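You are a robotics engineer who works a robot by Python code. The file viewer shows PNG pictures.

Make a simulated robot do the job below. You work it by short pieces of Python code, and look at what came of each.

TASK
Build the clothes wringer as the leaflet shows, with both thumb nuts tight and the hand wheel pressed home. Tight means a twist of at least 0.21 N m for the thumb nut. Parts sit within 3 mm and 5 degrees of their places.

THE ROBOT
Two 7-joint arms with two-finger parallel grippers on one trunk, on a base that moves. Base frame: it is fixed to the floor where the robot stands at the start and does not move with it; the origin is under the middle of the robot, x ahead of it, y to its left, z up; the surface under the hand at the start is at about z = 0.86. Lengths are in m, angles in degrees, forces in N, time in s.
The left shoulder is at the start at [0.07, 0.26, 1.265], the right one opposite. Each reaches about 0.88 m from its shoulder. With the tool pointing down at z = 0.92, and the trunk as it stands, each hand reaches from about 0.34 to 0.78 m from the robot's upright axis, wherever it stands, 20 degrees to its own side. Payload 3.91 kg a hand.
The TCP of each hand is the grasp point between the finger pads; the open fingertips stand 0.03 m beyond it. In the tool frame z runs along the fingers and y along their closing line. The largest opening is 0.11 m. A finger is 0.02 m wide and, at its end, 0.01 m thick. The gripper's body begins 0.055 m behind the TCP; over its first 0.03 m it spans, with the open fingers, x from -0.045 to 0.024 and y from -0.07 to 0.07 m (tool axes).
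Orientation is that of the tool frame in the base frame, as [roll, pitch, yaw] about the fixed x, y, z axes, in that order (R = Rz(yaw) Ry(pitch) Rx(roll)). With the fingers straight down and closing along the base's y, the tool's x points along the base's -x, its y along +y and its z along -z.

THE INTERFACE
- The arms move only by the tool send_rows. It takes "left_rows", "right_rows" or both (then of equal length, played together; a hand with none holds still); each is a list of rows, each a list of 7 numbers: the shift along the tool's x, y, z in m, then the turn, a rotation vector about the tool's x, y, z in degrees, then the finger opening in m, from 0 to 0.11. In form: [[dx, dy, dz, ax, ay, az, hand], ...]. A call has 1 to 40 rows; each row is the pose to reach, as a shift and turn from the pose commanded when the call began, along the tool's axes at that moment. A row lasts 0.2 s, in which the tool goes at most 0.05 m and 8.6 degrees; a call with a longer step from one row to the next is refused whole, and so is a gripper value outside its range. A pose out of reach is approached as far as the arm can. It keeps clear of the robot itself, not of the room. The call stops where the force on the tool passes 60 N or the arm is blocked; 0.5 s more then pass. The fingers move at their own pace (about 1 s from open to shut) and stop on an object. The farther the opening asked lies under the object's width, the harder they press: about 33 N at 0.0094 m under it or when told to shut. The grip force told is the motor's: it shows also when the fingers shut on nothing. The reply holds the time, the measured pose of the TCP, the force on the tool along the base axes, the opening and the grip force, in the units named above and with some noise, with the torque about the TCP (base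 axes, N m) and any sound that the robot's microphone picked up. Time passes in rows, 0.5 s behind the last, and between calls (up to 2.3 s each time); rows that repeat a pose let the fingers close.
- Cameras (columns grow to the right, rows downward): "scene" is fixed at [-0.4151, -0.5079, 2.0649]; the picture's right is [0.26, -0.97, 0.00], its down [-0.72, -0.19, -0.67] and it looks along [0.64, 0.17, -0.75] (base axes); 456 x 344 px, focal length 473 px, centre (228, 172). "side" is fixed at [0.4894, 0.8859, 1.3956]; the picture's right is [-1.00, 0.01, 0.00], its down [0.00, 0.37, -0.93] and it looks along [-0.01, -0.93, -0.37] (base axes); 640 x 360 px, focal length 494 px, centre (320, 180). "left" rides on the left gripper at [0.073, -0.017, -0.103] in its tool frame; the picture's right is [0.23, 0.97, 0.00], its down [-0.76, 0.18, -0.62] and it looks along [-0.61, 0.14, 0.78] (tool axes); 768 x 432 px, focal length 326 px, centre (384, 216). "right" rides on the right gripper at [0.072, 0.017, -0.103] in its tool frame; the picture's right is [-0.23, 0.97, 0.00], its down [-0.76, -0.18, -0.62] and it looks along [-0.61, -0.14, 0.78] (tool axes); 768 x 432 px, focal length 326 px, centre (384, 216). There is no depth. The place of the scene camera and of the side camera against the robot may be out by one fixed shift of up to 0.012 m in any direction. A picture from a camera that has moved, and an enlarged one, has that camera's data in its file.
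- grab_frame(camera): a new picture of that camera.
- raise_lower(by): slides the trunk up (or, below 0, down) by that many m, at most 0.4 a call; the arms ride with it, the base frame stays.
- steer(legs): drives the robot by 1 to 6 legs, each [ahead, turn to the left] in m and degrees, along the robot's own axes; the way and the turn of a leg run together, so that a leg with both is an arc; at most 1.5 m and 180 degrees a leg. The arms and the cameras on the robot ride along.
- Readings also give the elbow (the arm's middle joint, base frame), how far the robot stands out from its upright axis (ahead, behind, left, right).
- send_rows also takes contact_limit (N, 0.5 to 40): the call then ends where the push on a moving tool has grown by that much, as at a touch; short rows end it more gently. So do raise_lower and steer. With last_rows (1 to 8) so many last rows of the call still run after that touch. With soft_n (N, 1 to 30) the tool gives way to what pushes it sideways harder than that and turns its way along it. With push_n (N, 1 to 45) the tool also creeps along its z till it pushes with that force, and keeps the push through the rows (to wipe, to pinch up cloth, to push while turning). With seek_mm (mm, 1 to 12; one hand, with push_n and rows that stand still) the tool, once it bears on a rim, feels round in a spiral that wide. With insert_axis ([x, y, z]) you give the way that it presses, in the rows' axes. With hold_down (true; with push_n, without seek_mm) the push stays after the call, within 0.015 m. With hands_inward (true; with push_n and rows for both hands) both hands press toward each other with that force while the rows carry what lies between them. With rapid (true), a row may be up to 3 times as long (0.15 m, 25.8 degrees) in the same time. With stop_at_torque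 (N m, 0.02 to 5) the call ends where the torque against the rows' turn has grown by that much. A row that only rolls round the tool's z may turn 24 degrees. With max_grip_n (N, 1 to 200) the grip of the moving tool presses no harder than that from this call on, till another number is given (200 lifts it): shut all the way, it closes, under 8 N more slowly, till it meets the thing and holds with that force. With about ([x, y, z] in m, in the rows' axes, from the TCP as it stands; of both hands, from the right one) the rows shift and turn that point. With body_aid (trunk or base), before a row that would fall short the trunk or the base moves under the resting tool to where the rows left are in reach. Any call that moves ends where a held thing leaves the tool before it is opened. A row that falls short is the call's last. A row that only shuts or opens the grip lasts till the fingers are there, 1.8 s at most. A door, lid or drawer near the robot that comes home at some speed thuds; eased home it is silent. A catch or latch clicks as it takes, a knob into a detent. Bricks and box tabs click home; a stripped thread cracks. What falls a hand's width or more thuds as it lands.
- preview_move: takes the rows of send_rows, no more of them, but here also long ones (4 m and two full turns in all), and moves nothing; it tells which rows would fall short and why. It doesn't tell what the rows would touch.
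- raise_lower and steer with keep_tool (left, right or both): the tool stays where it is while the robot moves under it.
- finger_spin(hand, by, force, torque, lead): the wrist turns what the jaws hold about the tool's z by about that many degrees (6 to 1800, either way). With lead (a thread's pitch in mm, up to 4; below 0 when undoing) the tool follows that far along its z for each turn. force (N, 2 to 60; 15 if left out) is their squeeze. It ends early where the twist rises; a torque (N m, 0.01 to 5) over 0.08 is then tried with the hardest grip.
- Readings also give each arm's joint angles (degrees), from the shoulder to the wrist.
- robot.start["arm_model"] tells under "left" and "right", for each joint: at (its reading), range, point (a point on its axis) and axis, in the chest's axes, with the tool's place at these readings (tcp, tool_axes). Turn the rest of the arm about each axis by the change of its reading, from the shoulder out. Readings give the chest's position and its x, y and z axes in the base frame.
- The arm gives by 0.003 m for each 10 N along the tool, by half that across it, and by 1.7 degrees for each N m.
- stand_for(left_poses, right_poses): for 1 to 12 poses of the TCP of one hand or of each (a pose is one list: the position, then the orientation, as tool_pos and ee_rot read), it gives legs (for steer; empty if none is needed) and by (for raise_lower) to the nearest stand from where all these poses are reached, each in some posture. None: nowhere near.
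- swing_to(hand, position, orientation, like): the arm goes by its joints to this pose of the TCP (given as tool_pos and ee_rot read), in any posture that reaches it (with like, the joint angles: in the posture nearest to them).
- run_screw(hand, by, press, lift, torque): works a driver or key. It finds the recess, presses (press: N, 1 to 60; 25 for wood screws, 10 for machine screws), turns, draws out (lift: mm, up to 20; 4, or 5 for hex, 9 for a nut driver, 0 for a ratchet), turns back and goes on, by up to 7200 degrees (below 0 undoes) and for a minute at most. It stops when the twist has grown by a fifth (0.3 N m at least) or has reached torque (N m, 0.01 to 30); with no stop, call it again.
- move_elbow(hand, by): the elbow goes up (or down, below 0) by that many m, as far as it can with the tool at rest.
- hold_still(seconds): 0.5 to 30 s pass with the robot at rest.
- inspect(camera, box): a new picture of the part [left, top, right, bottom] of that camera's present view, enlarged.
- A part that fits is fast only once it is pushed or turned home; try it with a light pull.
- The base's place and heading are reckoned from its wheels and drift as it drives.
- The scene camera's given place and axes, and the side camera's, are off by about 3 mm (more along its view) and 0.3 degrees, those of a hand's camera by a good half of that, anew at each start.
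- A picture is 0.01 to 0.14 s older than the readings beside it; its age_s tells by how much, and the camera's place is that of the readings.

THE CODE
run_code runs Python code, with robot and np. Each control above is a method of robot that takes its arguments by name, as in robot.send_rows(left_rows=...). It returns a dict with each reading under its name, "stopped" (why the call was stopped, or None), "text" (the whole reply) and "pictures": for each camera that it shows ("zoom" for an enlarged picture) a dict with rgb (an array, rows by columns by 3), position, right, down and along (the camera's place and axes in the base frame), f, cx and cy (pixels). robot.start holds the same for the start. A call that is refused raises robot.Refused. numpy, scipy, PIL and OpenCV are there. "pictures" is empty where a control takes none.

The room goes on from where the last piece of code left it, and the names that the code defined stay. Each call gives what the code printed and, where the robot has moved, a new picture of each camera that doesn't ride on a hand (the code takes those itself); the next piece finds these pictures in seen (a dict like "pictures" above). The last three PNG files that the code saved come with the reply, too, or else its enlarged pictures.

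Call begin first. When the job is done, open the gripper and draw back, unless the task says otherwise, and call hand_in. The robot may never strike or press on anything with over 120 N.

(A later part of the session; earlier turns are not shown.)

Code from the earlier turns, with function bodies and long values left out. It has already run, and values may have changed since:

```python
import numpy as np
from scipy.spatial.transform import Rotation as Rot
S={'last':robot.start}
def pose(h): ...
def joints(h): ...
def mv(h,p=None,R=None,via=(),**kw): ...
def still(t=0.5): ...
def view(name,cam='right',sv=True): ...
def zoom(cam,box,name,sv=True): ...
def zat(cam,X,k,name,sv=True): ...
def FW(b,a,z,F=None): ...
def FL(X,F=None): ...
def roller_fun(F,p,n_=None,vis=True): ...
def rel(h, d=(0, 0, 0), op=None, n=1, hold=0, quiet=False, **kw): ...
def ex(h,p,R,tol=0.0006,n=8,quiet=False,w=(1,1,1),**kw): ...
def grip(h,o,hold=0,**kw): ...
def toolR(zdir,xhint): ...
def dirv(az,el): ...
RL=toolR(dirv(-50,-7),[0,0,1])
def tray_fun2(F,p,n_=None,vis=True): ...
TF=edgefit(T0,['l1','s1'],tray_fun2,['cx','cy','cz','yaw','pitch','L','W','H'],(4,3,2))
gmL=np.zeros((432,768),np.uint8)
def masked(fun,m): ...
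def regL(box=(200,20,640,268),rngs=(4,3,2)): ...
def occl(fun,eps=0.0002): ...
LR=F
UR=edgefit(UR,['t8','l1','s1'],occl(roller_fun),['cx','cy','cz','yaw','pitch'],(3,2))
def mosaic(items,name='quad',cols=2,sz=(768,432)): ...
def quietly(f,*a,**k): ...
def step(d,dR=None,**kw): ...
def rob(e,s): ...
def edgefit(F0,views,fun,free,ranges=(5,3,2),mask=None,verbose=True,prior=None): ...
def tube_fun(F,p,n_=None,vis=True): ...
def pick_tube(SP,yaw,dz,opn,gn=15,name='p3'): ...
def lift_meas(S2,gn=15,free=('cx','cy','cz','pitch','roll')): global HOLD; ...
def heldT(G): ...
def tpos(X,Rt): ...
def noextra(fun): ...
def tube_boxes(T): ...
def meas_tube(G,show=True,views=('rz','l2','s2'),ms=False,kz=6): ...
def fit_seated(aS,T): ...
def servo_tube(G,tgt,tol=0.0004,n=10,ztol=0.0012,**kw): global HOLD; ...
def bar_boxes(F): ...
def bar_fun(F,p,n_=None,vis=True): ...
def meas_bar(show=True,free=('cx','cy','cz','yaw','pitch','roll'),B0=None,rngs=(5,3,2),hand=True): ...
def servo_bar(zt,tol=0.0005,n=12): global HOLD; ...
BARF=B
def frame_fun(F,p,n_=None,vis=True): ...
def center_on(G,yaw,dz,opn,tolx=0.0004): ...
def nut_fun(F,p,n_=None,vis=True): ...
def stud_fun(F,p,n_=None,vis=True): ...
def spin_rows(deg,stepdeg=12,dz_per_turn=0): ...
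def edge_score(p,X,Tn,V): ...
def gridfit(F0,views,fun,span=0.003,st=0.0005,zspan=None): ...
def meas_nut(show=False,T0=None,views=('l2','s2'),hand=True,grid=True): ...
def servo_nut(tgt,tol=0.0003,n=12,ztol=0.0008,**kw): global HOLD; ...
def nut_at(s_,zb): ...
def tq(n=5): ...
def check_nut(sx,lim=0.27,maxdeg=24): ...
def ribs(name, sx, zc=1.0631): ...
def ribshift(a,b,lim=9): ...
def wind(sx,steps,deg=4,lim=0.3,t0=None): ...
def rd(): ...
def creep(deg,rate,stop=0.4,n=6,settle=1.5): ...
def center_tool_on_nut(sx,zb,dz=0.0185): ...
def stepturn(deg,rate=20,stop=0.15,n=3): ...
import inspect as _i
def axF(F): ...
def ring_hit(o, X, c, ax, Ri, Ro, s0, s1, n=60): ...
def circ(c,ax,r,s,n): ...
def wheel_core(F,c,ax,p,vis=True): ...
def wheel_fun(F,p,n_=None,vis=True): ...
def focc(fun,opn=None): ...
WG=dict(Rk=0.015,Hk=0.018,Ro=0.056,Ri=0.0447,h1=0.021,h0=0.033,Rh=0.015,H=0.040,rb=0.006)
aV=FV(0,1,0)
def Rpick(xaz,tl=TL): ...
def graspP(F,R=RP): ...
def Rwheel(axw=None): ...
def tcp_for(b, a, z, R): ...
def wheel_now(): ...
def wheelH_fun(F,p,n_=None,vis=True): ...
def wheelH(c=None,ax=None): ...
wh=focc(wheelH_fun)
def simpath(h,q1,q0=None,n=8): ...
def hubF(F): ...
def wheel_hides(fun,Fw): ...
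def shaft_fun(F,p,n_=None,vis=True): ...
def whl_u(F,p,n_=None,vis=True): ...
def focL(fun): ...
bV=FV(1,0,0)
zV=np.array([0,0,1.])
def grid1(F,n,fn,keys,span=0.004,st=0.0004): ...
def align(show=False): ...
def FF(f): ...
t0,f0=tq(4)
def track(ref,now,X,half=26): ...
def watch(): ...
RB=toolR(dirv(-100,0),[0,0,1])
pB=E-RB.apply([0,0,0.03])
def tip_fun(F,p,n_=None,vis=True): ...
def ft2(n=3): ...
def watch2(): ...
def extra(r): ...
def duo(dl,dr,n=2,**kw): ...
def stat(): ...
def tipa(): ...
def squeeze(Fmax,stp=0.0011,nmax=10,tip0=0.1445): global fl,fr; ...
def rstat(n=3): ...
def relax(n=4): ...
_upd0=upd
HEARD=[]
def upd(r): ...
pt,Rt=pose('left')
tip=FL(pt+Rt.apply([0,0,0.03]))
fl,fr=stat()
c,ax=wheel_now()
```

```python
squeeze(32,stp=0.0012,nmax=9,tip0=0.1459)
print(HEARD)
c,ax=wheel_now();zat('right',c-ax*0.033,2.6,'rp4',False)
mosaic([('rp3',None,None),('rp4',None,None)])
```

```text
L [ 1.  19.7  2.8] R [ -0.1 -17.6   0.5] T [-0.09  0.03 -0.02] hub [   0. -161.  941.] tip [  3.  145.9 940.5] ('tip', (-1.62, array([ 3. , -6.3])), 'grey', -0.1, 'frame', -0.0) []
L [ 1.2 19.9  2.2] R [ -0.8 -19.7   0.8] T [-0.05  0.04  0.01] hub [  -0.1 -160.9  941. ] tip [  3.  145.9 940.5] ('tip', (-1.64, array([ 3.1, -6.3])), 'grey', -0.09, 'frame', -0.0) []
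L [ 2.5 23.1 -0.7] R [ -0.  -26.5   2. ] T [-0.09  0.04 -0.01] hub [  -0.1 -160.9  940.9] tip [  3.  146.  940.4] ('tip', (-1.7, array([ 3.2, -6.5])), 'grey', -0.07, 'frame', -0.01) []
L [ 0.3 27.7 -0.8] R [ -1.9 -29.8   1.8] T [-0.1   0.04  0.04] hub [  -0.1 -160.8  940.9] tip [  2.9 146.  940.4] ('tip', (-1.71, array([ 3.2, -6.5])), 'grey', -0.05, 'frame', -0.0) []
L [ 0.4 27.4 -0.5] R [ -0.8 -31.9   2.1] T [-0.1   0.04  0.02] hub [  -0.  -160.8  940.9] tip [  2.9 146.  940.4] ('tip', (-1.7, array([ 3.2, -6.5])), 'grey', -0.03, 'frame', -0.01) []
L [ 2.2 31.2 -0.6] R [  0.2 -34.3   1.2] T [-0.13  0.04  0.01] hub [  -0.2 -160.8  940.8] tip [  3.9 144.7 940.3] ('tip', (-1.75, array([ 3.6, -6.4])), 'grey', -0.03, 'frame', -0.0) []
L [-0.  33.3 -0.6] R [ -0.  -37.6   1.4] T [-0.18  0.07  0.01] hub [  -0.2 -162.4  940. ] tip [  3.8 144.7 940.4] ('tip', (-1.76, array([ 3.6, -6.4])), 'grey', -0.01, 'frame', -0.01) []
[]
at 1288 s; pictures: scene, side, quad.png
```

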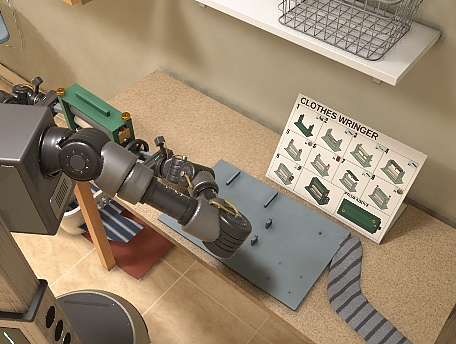

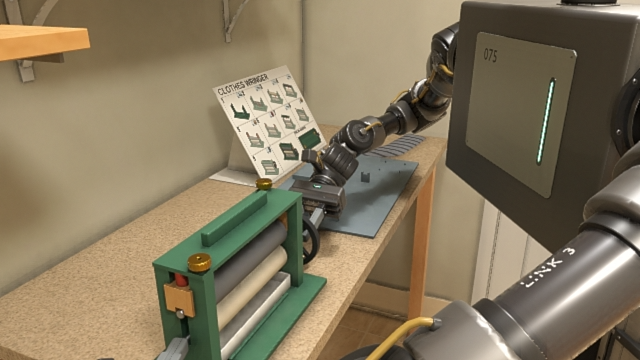

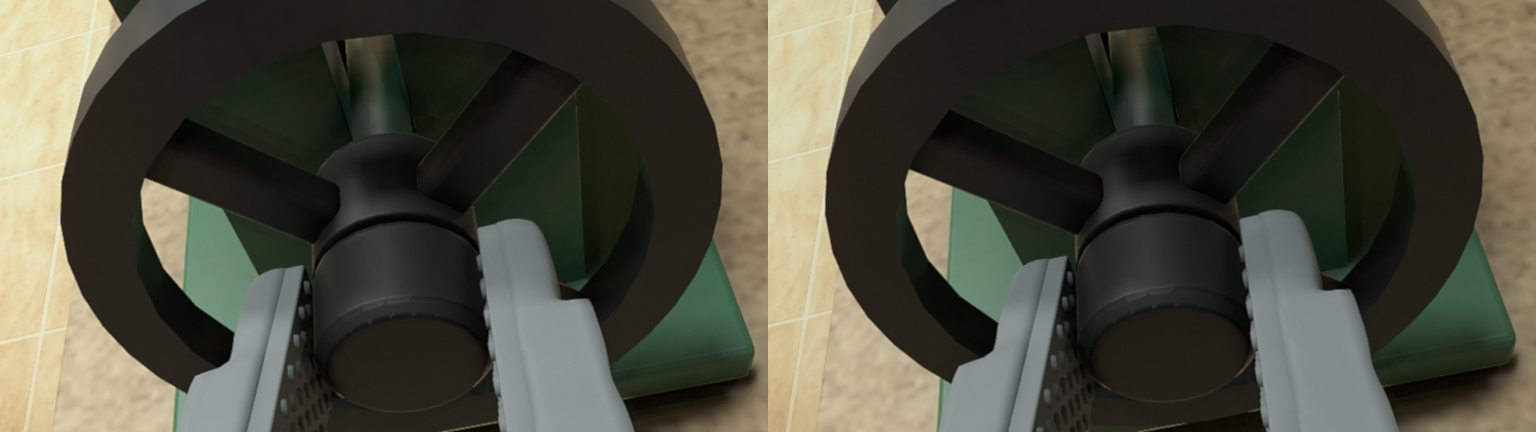

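```python
for i in range(10):
    nl=fl@aV;nr=-fr@aV
    if max(nl,nr)<4:break
    dl=aV*np.clip((nl-1)*0.00028,0,0.003);dr=-aV*np.clip((nr-3)*0.00022,0,0.0025+(nr-nl)*0.0001)+(fr-aV*(fr@aV))*0.00008
    r=duo(dl,dr,n=3)
    fl,fr=stat()
rel('left',aV*0.025,n=4);t,f=rstat()
print(HEARD)
```

```text
L [ 0.7 27.1 -1. ] R [ -0.9 -30.5  -0.5] T [-0.17  0.07  0.03] hub [   0.  -162.4  940.1] tip [  3.8 144.7 940.3] ('tip', (-1.68, array([ 3.3, -6.3])), 'grey', 0.02, 'frame', 0.0) []
L [ 2.6 22.  -0.5] R [ -1.7 -21.5   1.8] T [-0.11  0.05  0.04] hub [  -0.  -162.4  940.1] tip [  3.7 144.8 940.4] ('tip', (-1.62, array([ 3.2, -6. ])), 'grey', 0.02, 'frame', -0.0) []
L [-2.2 16.5  0.4] R [  1.3 -14.5  -2. ] T [-0.15  0.05 -0.04] hub [  -0.1 -162.4  940.3] tip [  3.8 144.8 940.4] ('tip', (-1.54, array([ 2.9, -5.9])), 'grey', 0.01, 'frame', 0.0) []
L [-1.  12.   0.4] R [ 1.3 -8.3 -2.3] T [-0.12  0.04 -0.03] hub [  -0.1 -162.6  940.5] tip [  3.8 144.8 940.3] ('tip', (-1.51, array([ 2.7, -5.9])), 'grey', 0.01, 'frame', 0.0) []
L [-2.1  6.8  0.6] R [ 1.4 -3.2 -3.7] T [-0.1   0.04 -0.07] hub [  -0.3 -162.6  940.5] tip [  3.  145.7 940.3] ('tip', (-1.35, array([ 2.3, -5.4])), 'grey', 0.02, 'frame', 0.0) []
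L [-0.1  2.9  0.8] R [ 0.1 -2.8  1. ] T [ 0.01 -0.01 -0.03] hub [  -0.4 -162.6  940.6] tip [  3.  146.1 940.2] ('tip', (-0.98, array([ 1.5, -4.2])), 'grey', 0.01, 'frame', 0.0) []
left t 1300.0 stop None pos [0.6891, 0.4002, 0.94] rot [68.0, -89.7, 12.0] F [0.1, 0.4, -0.6] T [0.01, -0.01, 0.03] op 0.0 gf 24.0
F [ 0.2 -1.6  1. ] T(b,a,z) [ 0.02  0.   -0.03] hub [  -0.7 -162.3  940.3]   roller (-0.06, array([ 0.3, -0. ]), 0.97) grey (0.11, array([-0.4,  0.2]), 0.96) block (-0.02, array([ 0.1, -0. ]), 1.0)
[]
at 1302 s; pictures: scene, side, 2542_zoom.png, 2547_zoom.png, 2553_zoom.png
```

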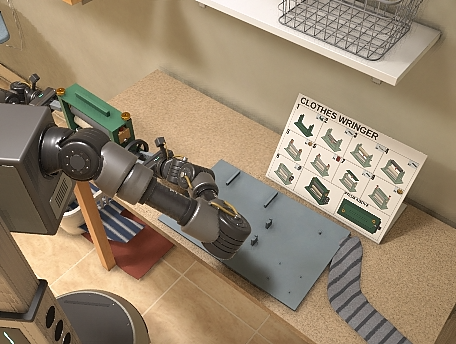

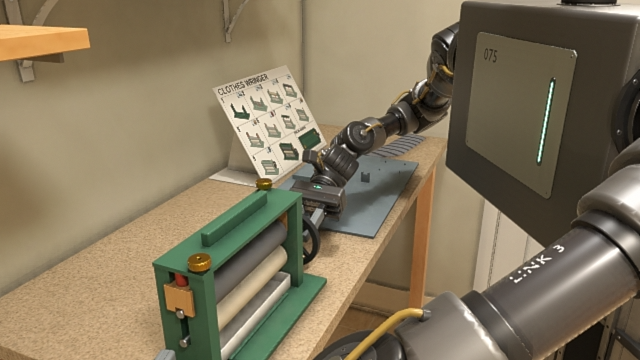

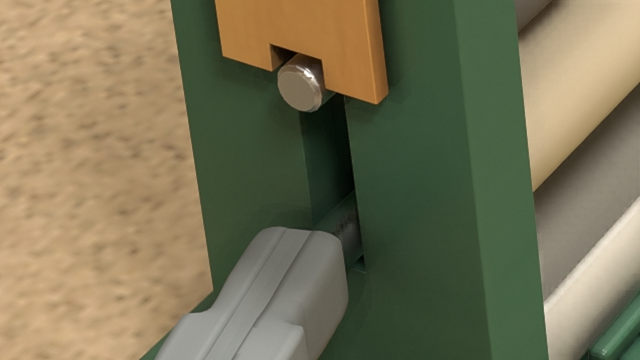

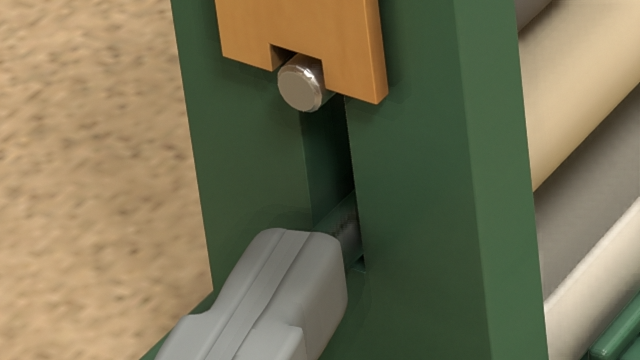

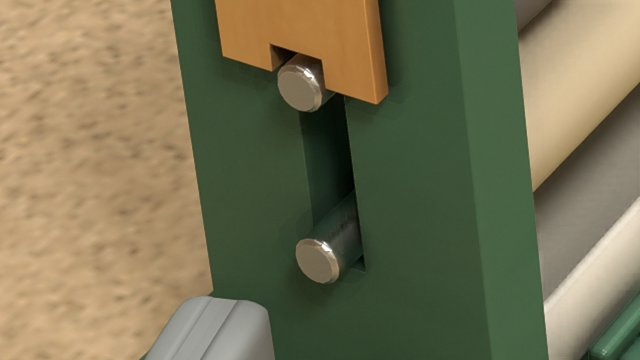

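```python
c,ax=wheel_now();zoom('right',[236,40,532,206],'q0',False)
for i in range(6):
    r=rel('right',-aV*0.0004,n=1,quiet=True);t,f=rstat(4)
    if f@aV>2.0 or HEARD:break
zoom('right',[236,40,532,206],'q1',False);print(HEARD)
mosaic([('q0',None,None),('q1',None,None)])
```

```text
F [-0.4 -0.1 -1.5] T(b,a,z) [-0.06  0.    0.  ] hub [  -0.5 -162.4  940.6]   roller (-0.07, array([ 0.3, -0.1]), 0.96) grey (0.12, array([-0.4,  0.2]), 0.96) block (-0.02, array([ 0.1, -0. ]), 1.0)
F [-0.7  0.  -0.8] T(b,a,z) [-0.04 -0.    0.01] hub [  -0.5 -162.4  940.6]   roller (-0.06, array([ 0.3, -0. ]), 0.97) grey (0.12, array([-0.4,  0.3]), 0.96) block (-0.02, array([ 0.1, -0. ]), 1.0)
F [ 0.3  1.2 -2.3] T(b,a,z) [-0.05 -0.01 -0.02] hub [  -0.5 -162.7  940.5]   roller (-0.07, array([ 0.3, -0.1]), 0.97) grey (0.12, array([-0.4,  0.3]), 0.96) block (-0.02, array([ 0.1, -0. ]), 1.0)
F [ 0.6  0.6 -2.2] T(b,a,z) [-0.05  0.   -0.03] hub [  -0.5 -162.8  940.5]   roller (-0.07, array([ 0.3, -0.1]), 0.97) grey (0.13, array([-0.4,  0.3]), 0.96) block (-0.02, array([ 0.1, -0. ]), 1.0)
F [-0.7  0.9 -1.5] T(b,a,z) [-0.06 -0.02  0.03] hub [  -1.2 -163.9  940.3]   roller (-0.07, array([ 0.3, -0.1]), 0.97) grey (0.12, array([-0.4,  0.2]), 0.96) block (-0.02, array([ 0.1, -0. ]), 1.0)
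F [-0.7 -0.2 -5.8] T(b,a,z) [-0.2  -0.03  0.01] hub [  -0.6 -163.9  940.4]   roller (-0.1, array([ 0.4, -0.1]), 0.96) grey (0.11, array([-0.4,  0.2]), 0.96) block (-0.02, array([ 0.1, -0. ]), 1.0)
[]
at 1316 s; pictures: scene, side, quad.png
```

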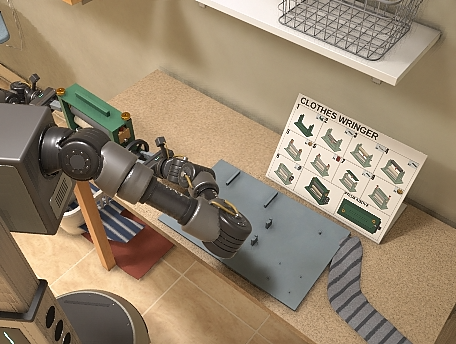

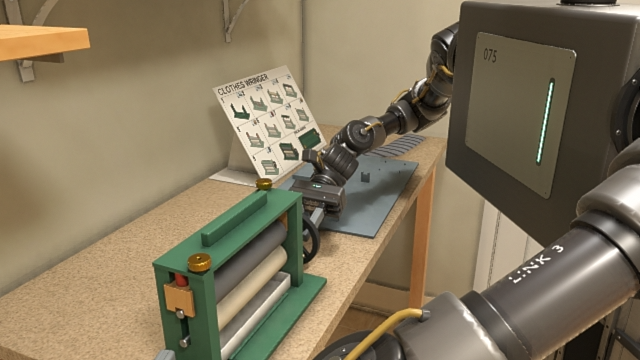

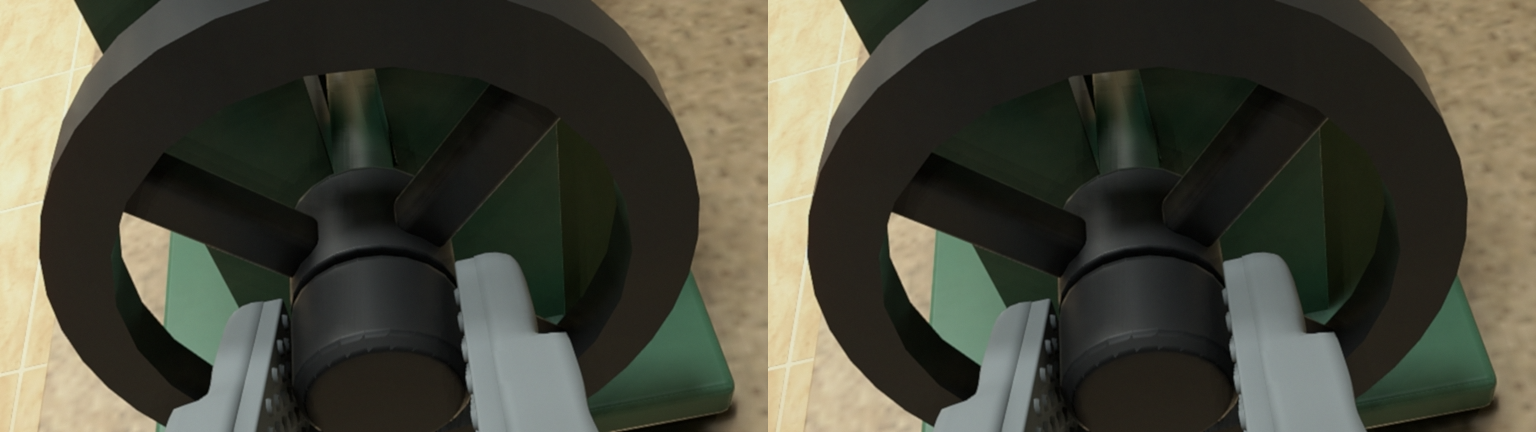

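```python
relax(3)
WX=FW(-0.04,-0.178,0.938)
zat('side',WX,6,'ref_w',False)
F0=wheelH();fs_=focL(occl(wheelH_fun,-0.001))
def wfit_side(name='now_w',take=True):
    if take:zat('side',WX,6,name,False)
    c,ax=wheel_now();c=FW(0.0006,FL(c)[1],0.9378)
    Fw=dict(WG,rb=0.0063,C=c,AX=-aV,U=zV,V=bV,u=S.get('su',0),da=0,dv=S.get('sv',0))
    fw=focL(occl(whl_u,-0.001));Fw=grid1(Fw,name,fw,['da'],0.005,0.0003)
    Fw=quietly(edgefit,Fw,[name],fw,['da']+([] if 'su' in S else ['u','dv']),(3,2),prior=dict(u=0.002,dv=0.002))
    S.setdefault('su',Fw['u']);S.setdefault('sv',Fw['dv']);S['lastw']=(name,Fw,fw)
    return round((FL(c)[1]+Fw['da']+0.04)*1000,2)
print(wfit_side('ref_w',False),S['su'],S['sv']);mosaic([S['lastw'],('ref_w',None,None)])
```

```text
F [-0.7 -0.3 -6.1] T(b,a,z) [-0.2  -0.03  0.02] hub [  -0.6 -163.9  940.4]   roller (-0.1, array([ 0.4, -0.1]), 0.96) grey (0.09, array([-0.3,  0.2]), 0.97) block (-0.02, array([ 0.1, -0. ]), 1.0)
F [ 1.7 -0.3 -2.1] T(b,a,z) [-0.08 -0.05 -0.1 ] hub [  -1.  -163.8  940.2]   roller (-0.1, array([ 0.5, -0.1]), 0.96) grey (0.05, array([-0.1,  0.1]), 0.98) block (-0.02, array([ 0.1, -0. ]), 1.0)
F [-0.1  0.3 -0.1] T(b,a,z) [ 0.02  0.04 -0.02] hub [  -0.8 -163.9  939.8]   roller (-0.11, array([ 0.5, -0.1]), 0.96) grey (0.07, array([-0.2,  0.2]), 0.98) block (-0.02, array([ 0.1, -0. ]), 1.0)
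-163.1 -0.00026551845967199097 7.74345210318491e-05
at 1322 s; pictures: scene, side, quad.png
```

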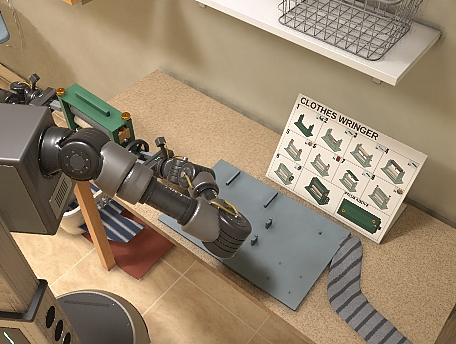

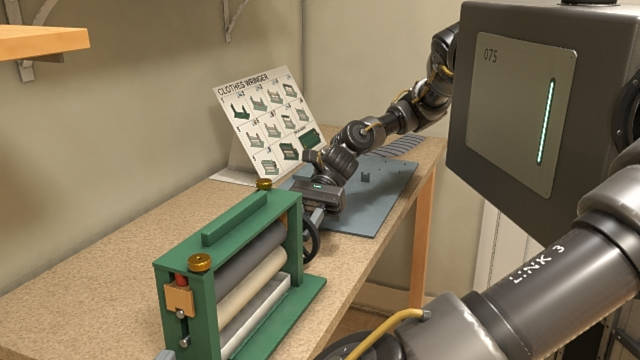

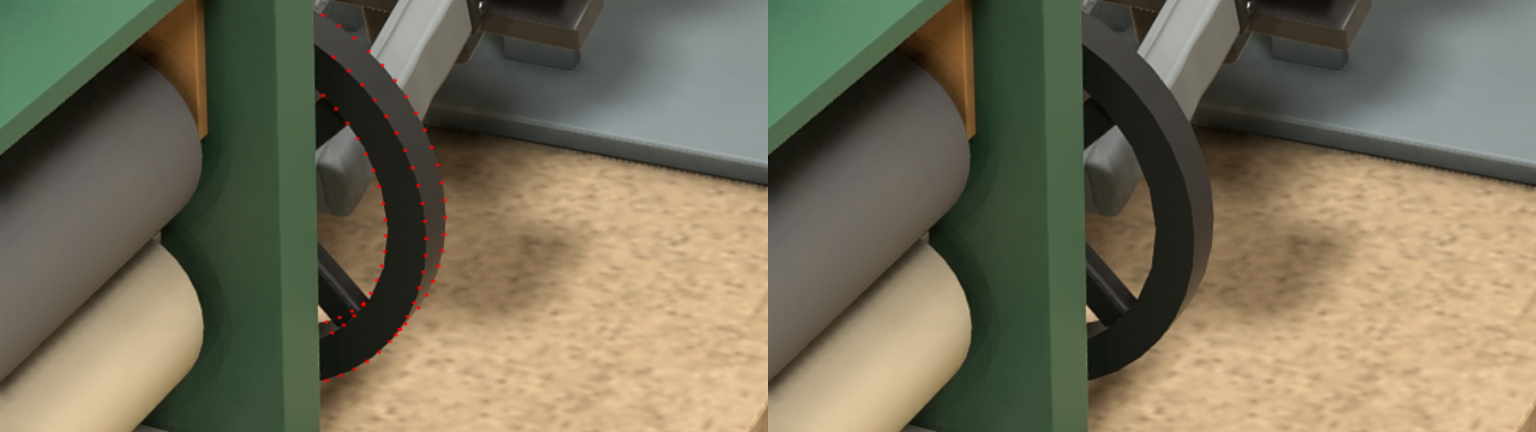

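```python
def rs2(n=2):
    t,f=tq(n);c,ax=wheel_now();g=wfit_side();print('F',FF(f-f0),'T',np.round([(t-t0)@bV,(t-t0)@aV,(t-t0)[2]],2),'kin',np.round(FL(c-ax*0.04)*1000,1),'gauge',g);return t-t0,f-f0,g
for i in range(8):
    r=rel('right',-aV*0.003,n=3,quiet=True,contact_limit=3);t,f,g=rs2()
    if g<-176.5 or r['stopped']:print(r['stopped']);break
print('in')
for i in range(24):
    lat=(f-aV*(f@aV))*0.0001
    r=rel('right',aV*(0.003 if g<-169 else 0.0008)+lat,n=3 if g<-169 else 1,quiet=True);t,f,g=rs2()
    if -f@aV>3.5 or HEARD:break
print(HEARD)
```

```text
F [-0.7 -0.1  1.5] T [ 0.08 -0.02 -0.04] kin [  -0.2 -165.4  940. ] gauge -165.51
stopped in row 3 (right hand): the force on the tool changed by as much as was asked; the commanded pose now lies on the row's line, as far along as the tool got
in
F [ 0.7 -1.3  1.5] T [ 0.1  -0.03 -0.08] kin [  -0.4 -165.   940. ] gauge -165.17
F [ 0.5 -0.3 -1. ] T [-0.01 -0.01 -0.03] kin [   0.2 -164.7  939.7] gauge -164.96
F [-0.4  0.2  0.6] T [ 0.02 -0.03  0.01] kin [   0.8 -163.1  939.8] gauge -162.96
F [-0.2 -0.4 -0.7] T [-0.02 -0.01 -0.  ] kin [  -1.4 -162.7  939.8] gauge -162.85
F [ 0.1 -0.5 -0.1] T [ 0.04 -0.01 -0.02] kin [   0.6 -162.3  940.3] gauge -162.31
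F [-1.  -3.3  1.6] T [ 0.07 -0.02  0.01] kin [   0.8 -162.4  940.2] gauge -162.28
F [-0.2 -4.6  1.3] T [ 0.08 -0.02 -0.02] kin [   0.6 -162.3  940.2] gauge -162.18
[]
at 1334 s; pictures: scene, side, 2649_zoom.png, 2654_zoom.png, 2659_zoom.png
```

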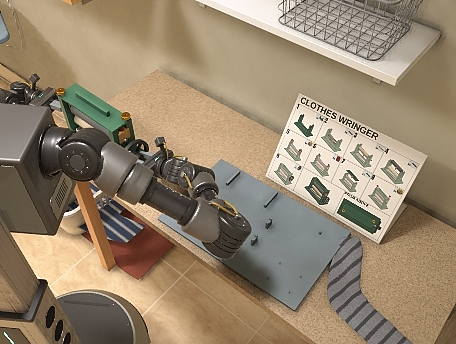

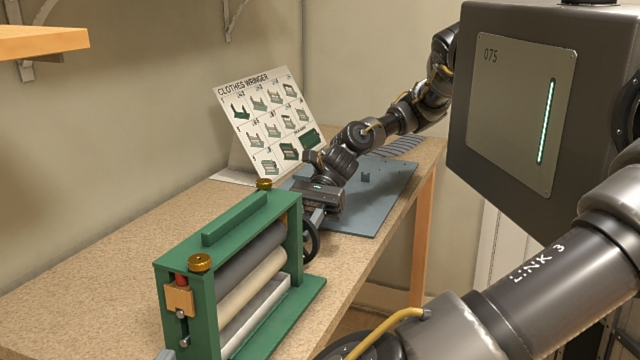

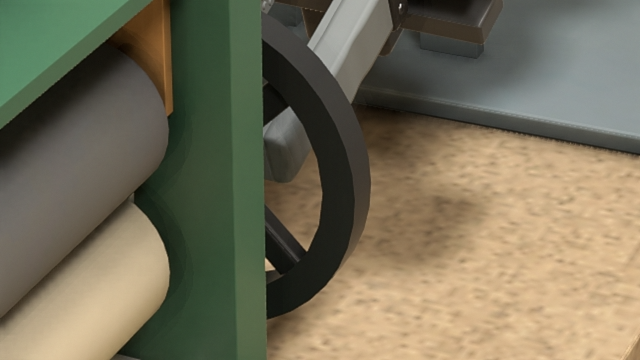

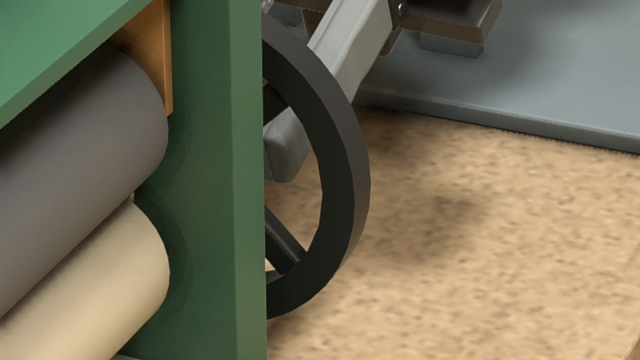

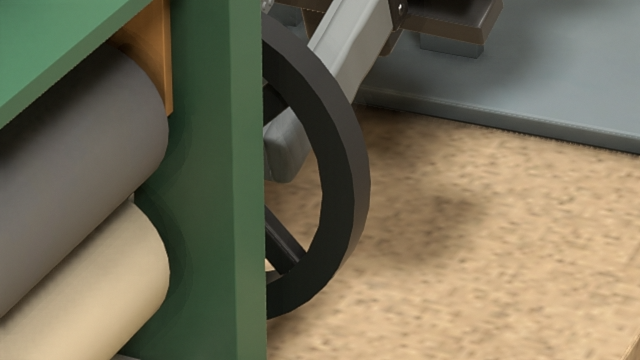

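```python
def ease(d,t,f,n=2,**kw):
    lat=(f-aV*(f@aV))*0.0001
    tt=t-aV*(t@aV)
    R=pose('right')[1];rv=R.inv().apply(tt*1.0) if np.linalg.norm(tt)>0.06 else np.zeros(3);dl=R.inv().apply(d+lat)
    rows=[[*map(float,dl*(i+1)/n),*map(float,rv*(i+1)/n),0] for i in range(n)]
    return upd(robot.send_rows(right_rows=rows,**kw))
for i in range(14):
    r=ease(-aV*0.002,t,f,contact_limit=6);t,f,g=rs2()
    if r['stopped']:print(r['stopped'][:40])
    if g<-177 or HEARD or f@aV>4:break
print(HEARD)
```

```text
F [-0.8 -0.3  1.8] T [ 0.07 -0.02 -0.01] kin [   0.8 -162.3  940.1] gauge -162.14
F [-0.7  0.4 -0.6] T [ 0.   -0.01  0.01] kin [   0.5 -164.1  940.2] gauge -163.62
F [ 0.2  0.2 -0.4] T [-0.02 -0.02 -0.02] kin [  -1.6 -165.5  939.8] gauge -165.83
F [-0.1 -0.5  0. ] T [-0.01 -0.02 -0.02] kin [  -0.7 -168.8  940.4] gauge -167.88
F [0.6 0.9 1. ] T [ 0.03 -0.04 -0.06] kin [  -0.1 -169.8  940.2] gauge -170.67
F [-0.   1.5  1.8] T [ 0.1   0.03 -0.02] kin [   0.2 -173.1  939.7] gauge -172.44
F [ 0.7  0.3 -0.7] T [-0.02  0.   -0.05] kin [  -0.1 -174.2  940.2] gauge -174.9
F [1.5 0.9 1.5] T [ 0.1  -0.04 -0.08] kin [  -0.8 -175.8  940.8] gauge -176.52
F [1.7 0.5 0.3] T [-0.   -0.02 -0.07] kin [   0.1 -177.7  940.4] gauge -178.77
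[]
at 1350 s; pictures: scene, side, 2695_zoom.png, 2700_zoom.png, 2705_zoom.png
```

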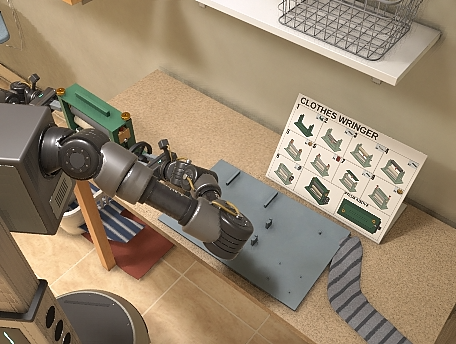

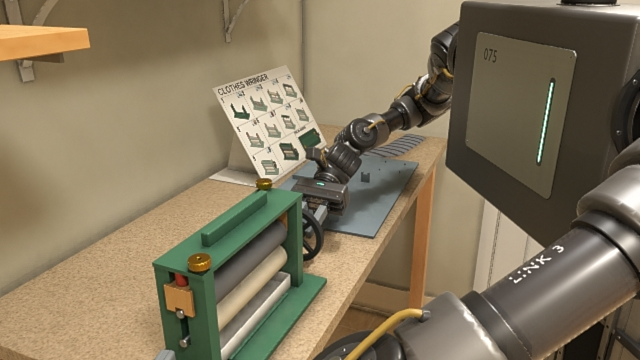

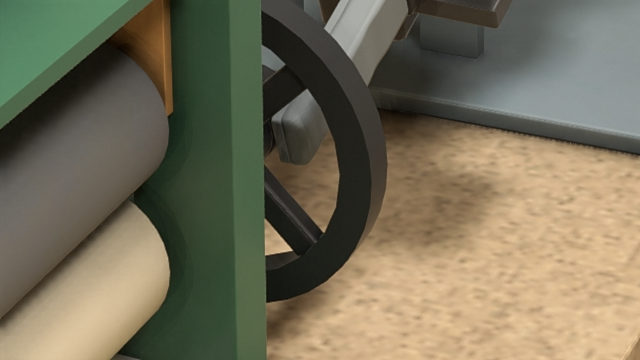

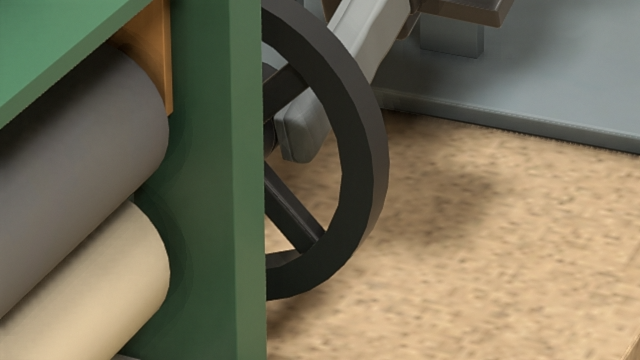

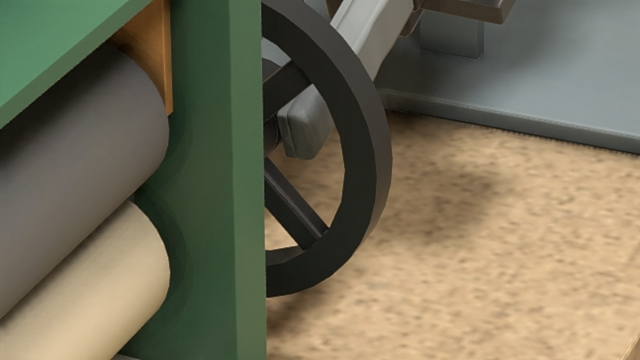

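```python
for i in range(24):
    r=ease(aV*(0.0025 if g<-169 else 0.0008),t,f,n=2 if g<-169 else 1);t,f,g=rs2()
    if -f@aV>3.5 or HEARD:break
print(HEARD)
```

```text
F [-0.3  0.1 -0.4] T [ 0.01  0.02 -0.03] kin [  -0.6 -177.4  939.3] gauge -176.88
F [ 0.2 -0.3 -0.4] T [-0.02 -0.02 -0.  ] kin [  -1.3 -173.3  939.7] gauge -174.77
F [-0.1 -0.6  0.1] T [ 0.02 -0.01 -0.03] kin [  -0.6 -171.5  940.4] gauge -171.67
F [ 0.  -0.2 -2. ] T [-0.11 -0.02 -0.06] kin [  -0.5 -168.3  941.5] gauge -168.87
F [ 0.6 -0.9 -2.1] T [-0.1  -0.01 -0.02] kin [  -0.5 -167.9  941.4] gauge -168.36
F [0.1 0.  0.5] T [-0.   -0.01 -0.02] kin [  -1.7 -166.   939.8] gauge -166.15
F [0.1 0.2 0.4] T [ 0.02 -0.01 -0.01] kin [  -1.7 -166.1  939.8] gauge -166.17
F [ 0.7 -1.1 -1.1] T [-0.03 -0.03 -0.06] kin [  -1.6 -165.7  940. ] gauge -165.68
F [-0.4  0.2 -0. ] T [-0.01  0.   -0.02] kin [  -1.5 -164.2  939.9] gauge -163.71
F [ 0.3 -0.  -0.2] T [-0.01 -0.01 -0.02] kin [  -1.6 -163.4  940.1] gauge -163.62
   *** 1366.8 heard: snap
F [ 0.8 -2.3 -2.7] T [0.25 0.04 0.23] kin [  -0.8 -163.   939.8] gauge -163.71
[(1366.8, 'heard: snap')]
at 1368 s; pictures: scene, side, 2751_zoom.png, 2756_zoom.png, 2761_zoom.png
```

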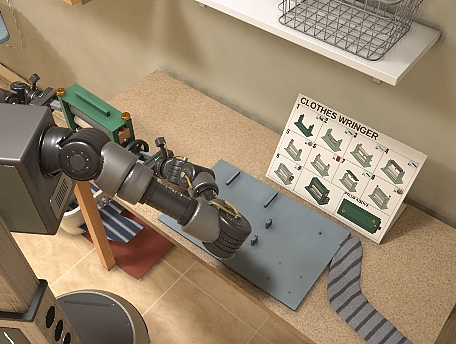

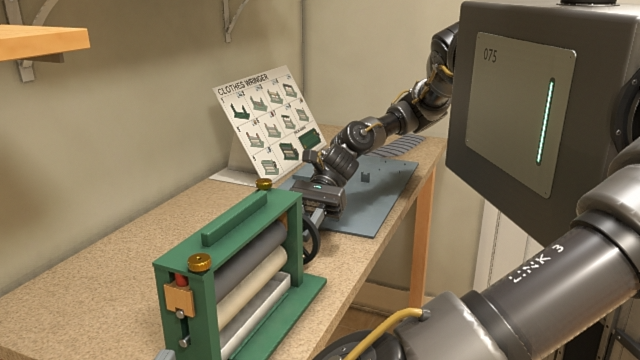

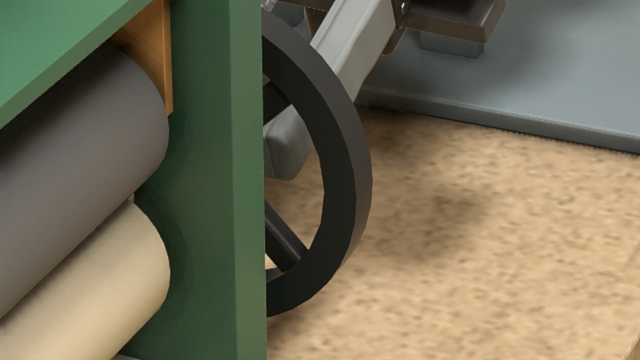

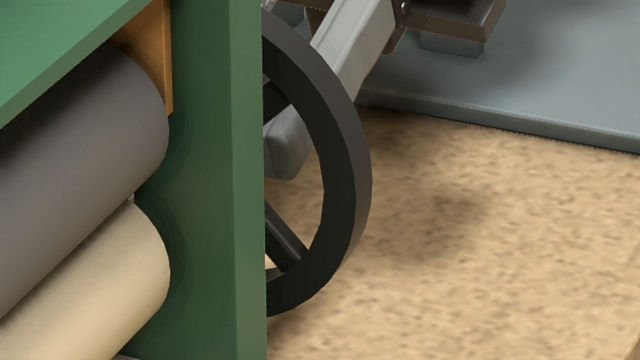

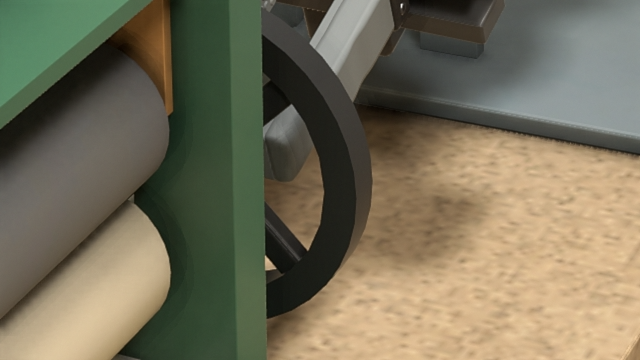

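```python
for i in range(5):
    r=ease(aV*0.0007,t,f,n=1);t,f,g=rs2()
    if -f@aV>7:break
for i in range(6):
    if -f@aV<2.5:break
    r=ease(-aV*min(0.0008,(-f@aV-1.5)*0.0002),t,f,n=1);t,f,g=rs2()
print(HEARD)
if len(HEARD)==1:
    grip('right',0.044,hold=3);t,f,g=rs2()
    r=rel('right',-aV*0.03+zV*0.004,n=8,contact_limit=2.5)
print(HEARD);view('a','right')
```

```text
F [ 0.2 -2.9 -1.5] T [0.05 0.06 0.19] kin [  -0.9 -163.   939.7] gauge -163.93
F [-0.1 -3.  -2. ] T [0.05 0.01 0.26] kin [  -0.8 -163.   939.7] gauge -163.97
F [ 0.3 -5.2  1.2] T [-0.   -0.01  0.03] kin [  -0.8 -163.   939.7] gauge -163.93
F [-0.6 -8.4  1. ] T [ 0.02 -0.01  0.03] kin [  -0.9 -162.9  939.7] gauge -163.92
F [ 0.1 -5.2  0.7] T [-0.01  0.01  0.01] kin [  -0.9 -162.9  939.7] gauge -163.9
F [-1.6 -3.9  0.9] T [-0.01 -0.01 -0.01] kin [  -0.9 -162.9  939.7] gauge -163.87
F [-0.9 -4.2  1.2] T [0.02 0.01 0.  ] kin [  -0.9 -162.9  939.7] gauge -163.84
F [ 0.9 -2.5  1.4] T [-0.   -0.    0.01] kin [  -0.9 -162.9  939.7] gauge -163.85
[(1366.8, 'heard: snap')]
right t 1380.0 stop None pos [0.5188, 0.0234, 0.9473] rot [179.5, -70.0, 65.1] F [-0.2, 0.3, -0.3] T [0.0, -0.01, 0.01] op 0.0435 gf 0.2
F [ 0.2 -0.   0.8] T [ 0.04 -0.03 -0.01] kin [  -0.6 -162.5  940.1] gauge -163.88
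right t 1383.2 stop None pos [0.5051, -0.0045, 0.9526] rot [179.5, -70.0, 65.1] F [0.4, 0.1, 0.3] T [-0.03, 0.01, -0.01] op 0.0435 gf 0.2
[(1366.8, 'heard: snap')]
at 1383 s; pictures: scene, side, a.png
```

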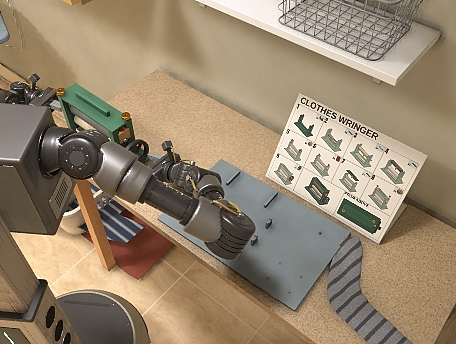

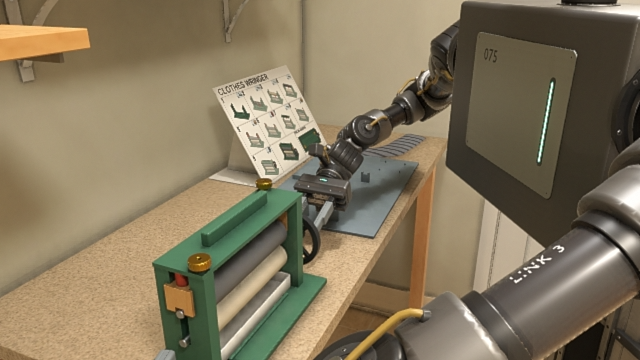

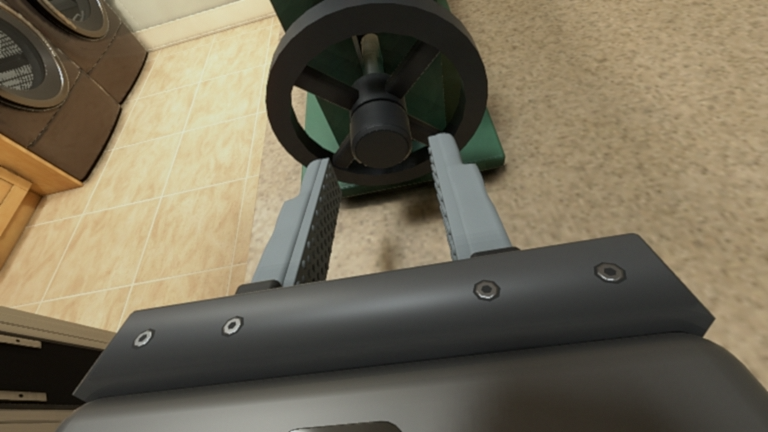

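```python
p,R=pose('right')
mv('right',p-aV*0.05+zV*0.04,R,op=0.08,hold=1,step=0.015);print(joints('right'))
mv('left',FW(-0.195,0.14,1.04),toolR(dirv(-60,0),[0,0,1]),via=[(pB+aV*0.04,RB),(FW(-0.13,0.25,1.0),toolR(dirv(-85,0),[0,0,1]))],op=0.11,hold=1,step=0.02);print(joints('left'))
r=upd(robot.raise_lower(by=0.10));print(r['stopped'],r['chest position'],r['left_tool_pos'],r['right_tool_pos'])
mv('left',np.array([0.463,0.414,1.071]),RL,hold=2,step=0.02)
print(HEARD);view('a','left');view('b','right')
```

```text
right t 1384.8 stop None pos [0.4827, -0.0489, 0.9922] rot [179.6, -70.0, 65.0] F [0.5, 0.5, 0.5] T [0.02, 0.0, -0.01] op 0.0793 gf 0.1
[ -54.    60.    30.3  130.2  -28.9   19.  -134.5]
left t 1389.1 stop None pos [0.4912, 0.4269, 1.0381] rot [134.9, -90.0, -14.8] F [0.1, -0.3, 0.0] T [0.0, -0.01, 0.01] op 0.1101 gf 0.1
[  67.3   56.2 -121.9  128.2   32.3    5.7 -129.9]
None [0.1114, 0.2425, 1.376] [0.4922, 0.425, 1.1377] [0.4831, -0.049, 1.0922]
left t 1392.4 stop None pos [0.4632, 0.4153, 1.0716] rot [0.5, -82.7, 129.7] F [0.0, 0.1, -0.4] T [0.02, 0.02, 0.01] op 0.1101 gf 0.1
[(1366.8, 'heard: snap')]
at 1392 s; pictures: scene, side, a.png, b.png
```

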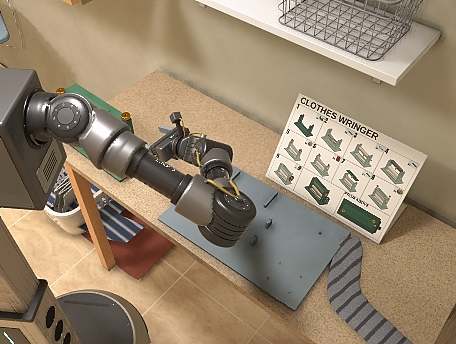

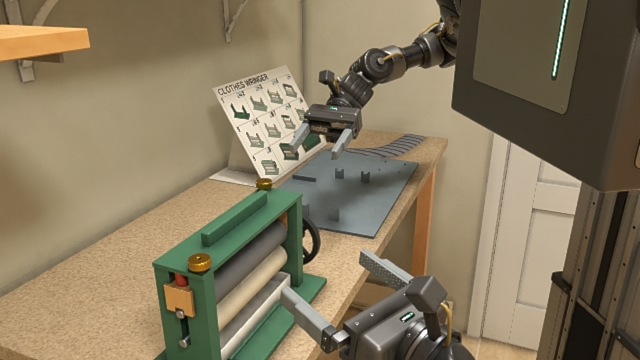

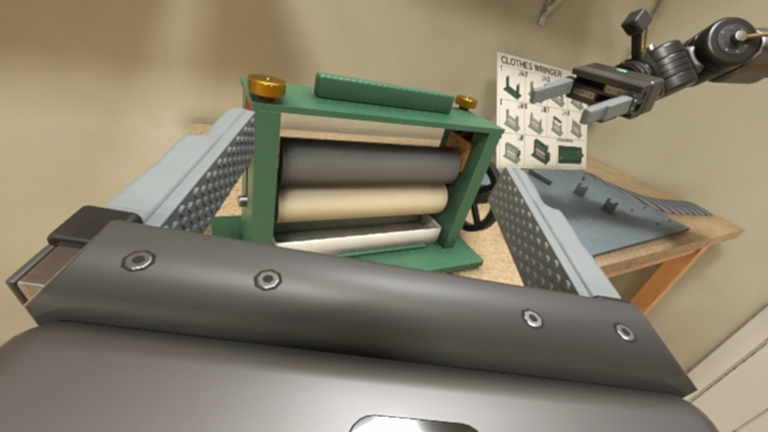

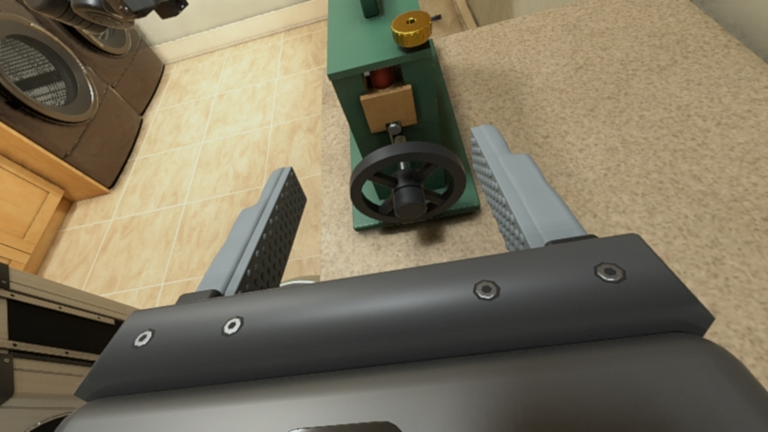

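```python
regL();zat('side',FW(0,0.02,0.97),2.0,'sv',False);zat('right',FW(0,-0.15,0.985),1.8,'rv',False)
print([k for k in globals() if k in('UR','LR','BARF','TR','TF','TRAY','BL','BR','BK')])
def rep(nm,G):print(nm,np.round(FL(np.array([G['cx'],G['cy'],G['cz']]))*1000,1),{k:round(G[k],2) for k in('yaw','pitch','roll') if k in G})
rf_=masked(occl(roller_fun),gmL)
for nm,F in(('cream',LR),('grey',UR)):
    G=quietly(edgefit,F,['l1'],rf_,['cx','cy','cz'],(3,2),prior=dict(cx=0.002,cy=0.002,cz=0.002));rep(nm+' was',F);rep(nm+' now',G)
watch();print('wheel gauge',wfit_side())
Wf=wheelH(FW(0.0006,-0.2038,0.938),-aV);G=gridfit(Wf,['rv'],wh,0.003,0.0005);G=edgefit(G,['rv'],wh,['cx','cy','cz','yaw','pitch'],(3,2));print('hub',np.round(hubF(G)*1000,1))
zoom('left',[495,95,595,175],'lf9',False)
mosaic([('l1',None,None),('sv',None,None),('rv',G,wh),('lf9',None,None)])
```

```text
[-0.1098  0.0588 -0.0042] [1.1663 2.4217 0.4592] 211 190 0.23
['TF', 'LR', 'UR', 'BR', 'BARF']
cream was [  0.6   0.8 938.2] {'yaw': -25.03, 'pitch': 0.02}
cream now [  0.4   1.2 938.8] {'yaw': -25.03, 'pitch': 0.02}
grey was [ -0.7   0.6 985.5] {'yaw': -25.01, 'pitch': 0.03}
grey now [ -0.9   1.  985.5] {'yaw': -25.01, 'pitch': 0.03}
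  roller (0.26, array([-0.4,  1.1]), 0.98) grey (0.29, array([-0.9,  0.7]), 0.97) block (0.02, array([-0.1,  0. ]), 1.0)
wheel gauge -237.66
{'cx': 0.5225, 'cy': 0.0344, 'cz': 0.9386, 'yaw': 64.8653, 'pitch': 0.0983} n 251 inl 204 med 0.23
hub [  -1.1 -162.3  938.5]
at 1392 s; pictures: quad.png
```

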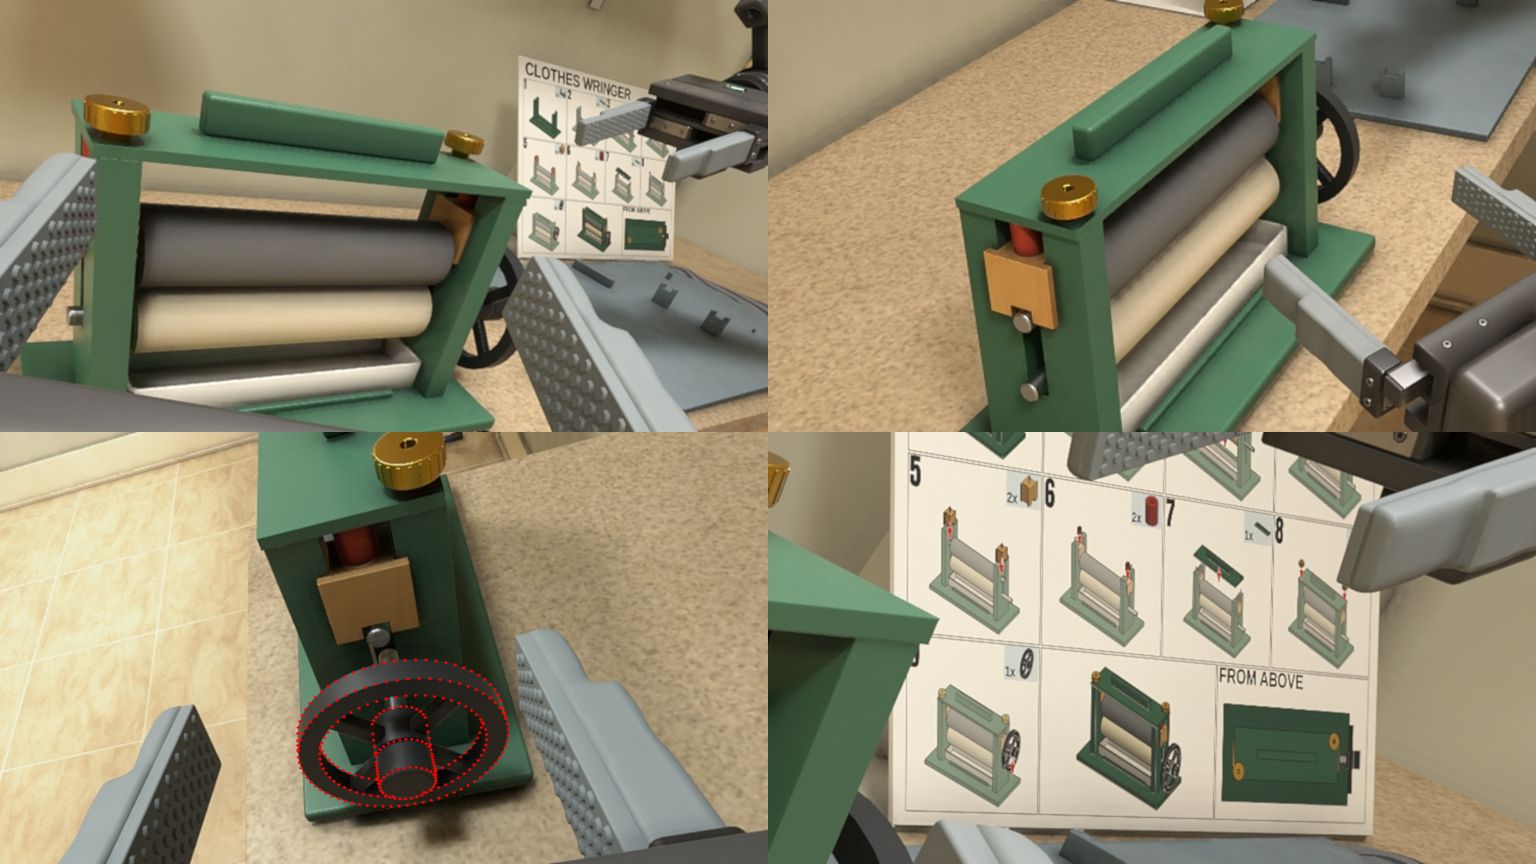

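```python
try:
    G=quietly(edgefit,TF,['l1','sv'],occl(tray_fun2),['cx','cy'],(3,2),prior=dict(cx=0.002,cy=0.002));print('tray',np.round(FL(np.array([G['cx'],G['cy'],0.88]))*1000,1),'was',np.round(FL(np.array([TF['cx'],TF['cy'],0.88]))*1000,1))
    G=quietly(edgefit,BARF,['l1','sv'],bar_fun,['cx','cy','cz'],(3,2));rep('bar',G);rep('bar was',BARF)
except Exception as e:print('err',e)
p,R=pose('right');mv('right',p-aV*0.06+zV*0.02,R,op=0.11,hold=1,step=0.015)
p,R=pose('left');mv('left',p+np.array([-0.01,0.07,0.04]),R,hold=1,step=0.015)
still(5)
zat('side',WX,6,'now_w',False)
Fw=dict(WG,rb=0.0063,C=FW(0.0006,-0.2038,0.9378),AX=-aV,U=zV,V=bV,u=S['su'],da=0,dv=S['sv']);fw=occl(whl_u,-0.001)
Fw=grid1(Fw,'now_w',fw,['da'],0.005,0.0003);Fw=quietly(edgefit,Fw,['now_w'],fw,['da'],(3,2));print('wheel gauge',round((-0.1638+Fw['da'])*1000,2));watch();print(HEARD)
zoom('scene',[40,60,400,332],'fin')
```

```text
tray [  1.4   3.6 880. ] was [ -1.6   3.  880. ]
bar [  -0.7    0.3 1051.8] {'yaw': -25.1, 'pitch': 0.09, 'roll': 0.07}
bar was [  -0.6    0.2 1051.9] {'yaw': -25.1, 'pitch': 0.09, 'roll': 0.07}
right t 1393.9 stop None pos [0.458, -0.1037, 1.1113] rot [179.5, -70.0, 65.1] F [-0.6, -0.6, 0.5] T [-0.01, -0.01, 0.01] op 0.1096 gf 0.1
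left t 1395.6 stop None pos [0.4515, 0.484, 1.1128] rot [0.7, -82.8, 129.5] F [-0.2, 0.2, -1.0] T [0.0, -0.02, 0.01] op 0.1101 gf 0.1
wheel gauge -163.82
  roller (0.26, array([-0.3,  1.1]), 0.98) grey (0.29, array([-0.9,  0.7]), 0.97) block (0.01, array([-0.,  0.]), 1.0)
[(1366.8, 'heard: snap')]
at 1401 s; pictures: scene, side, fin.png
```

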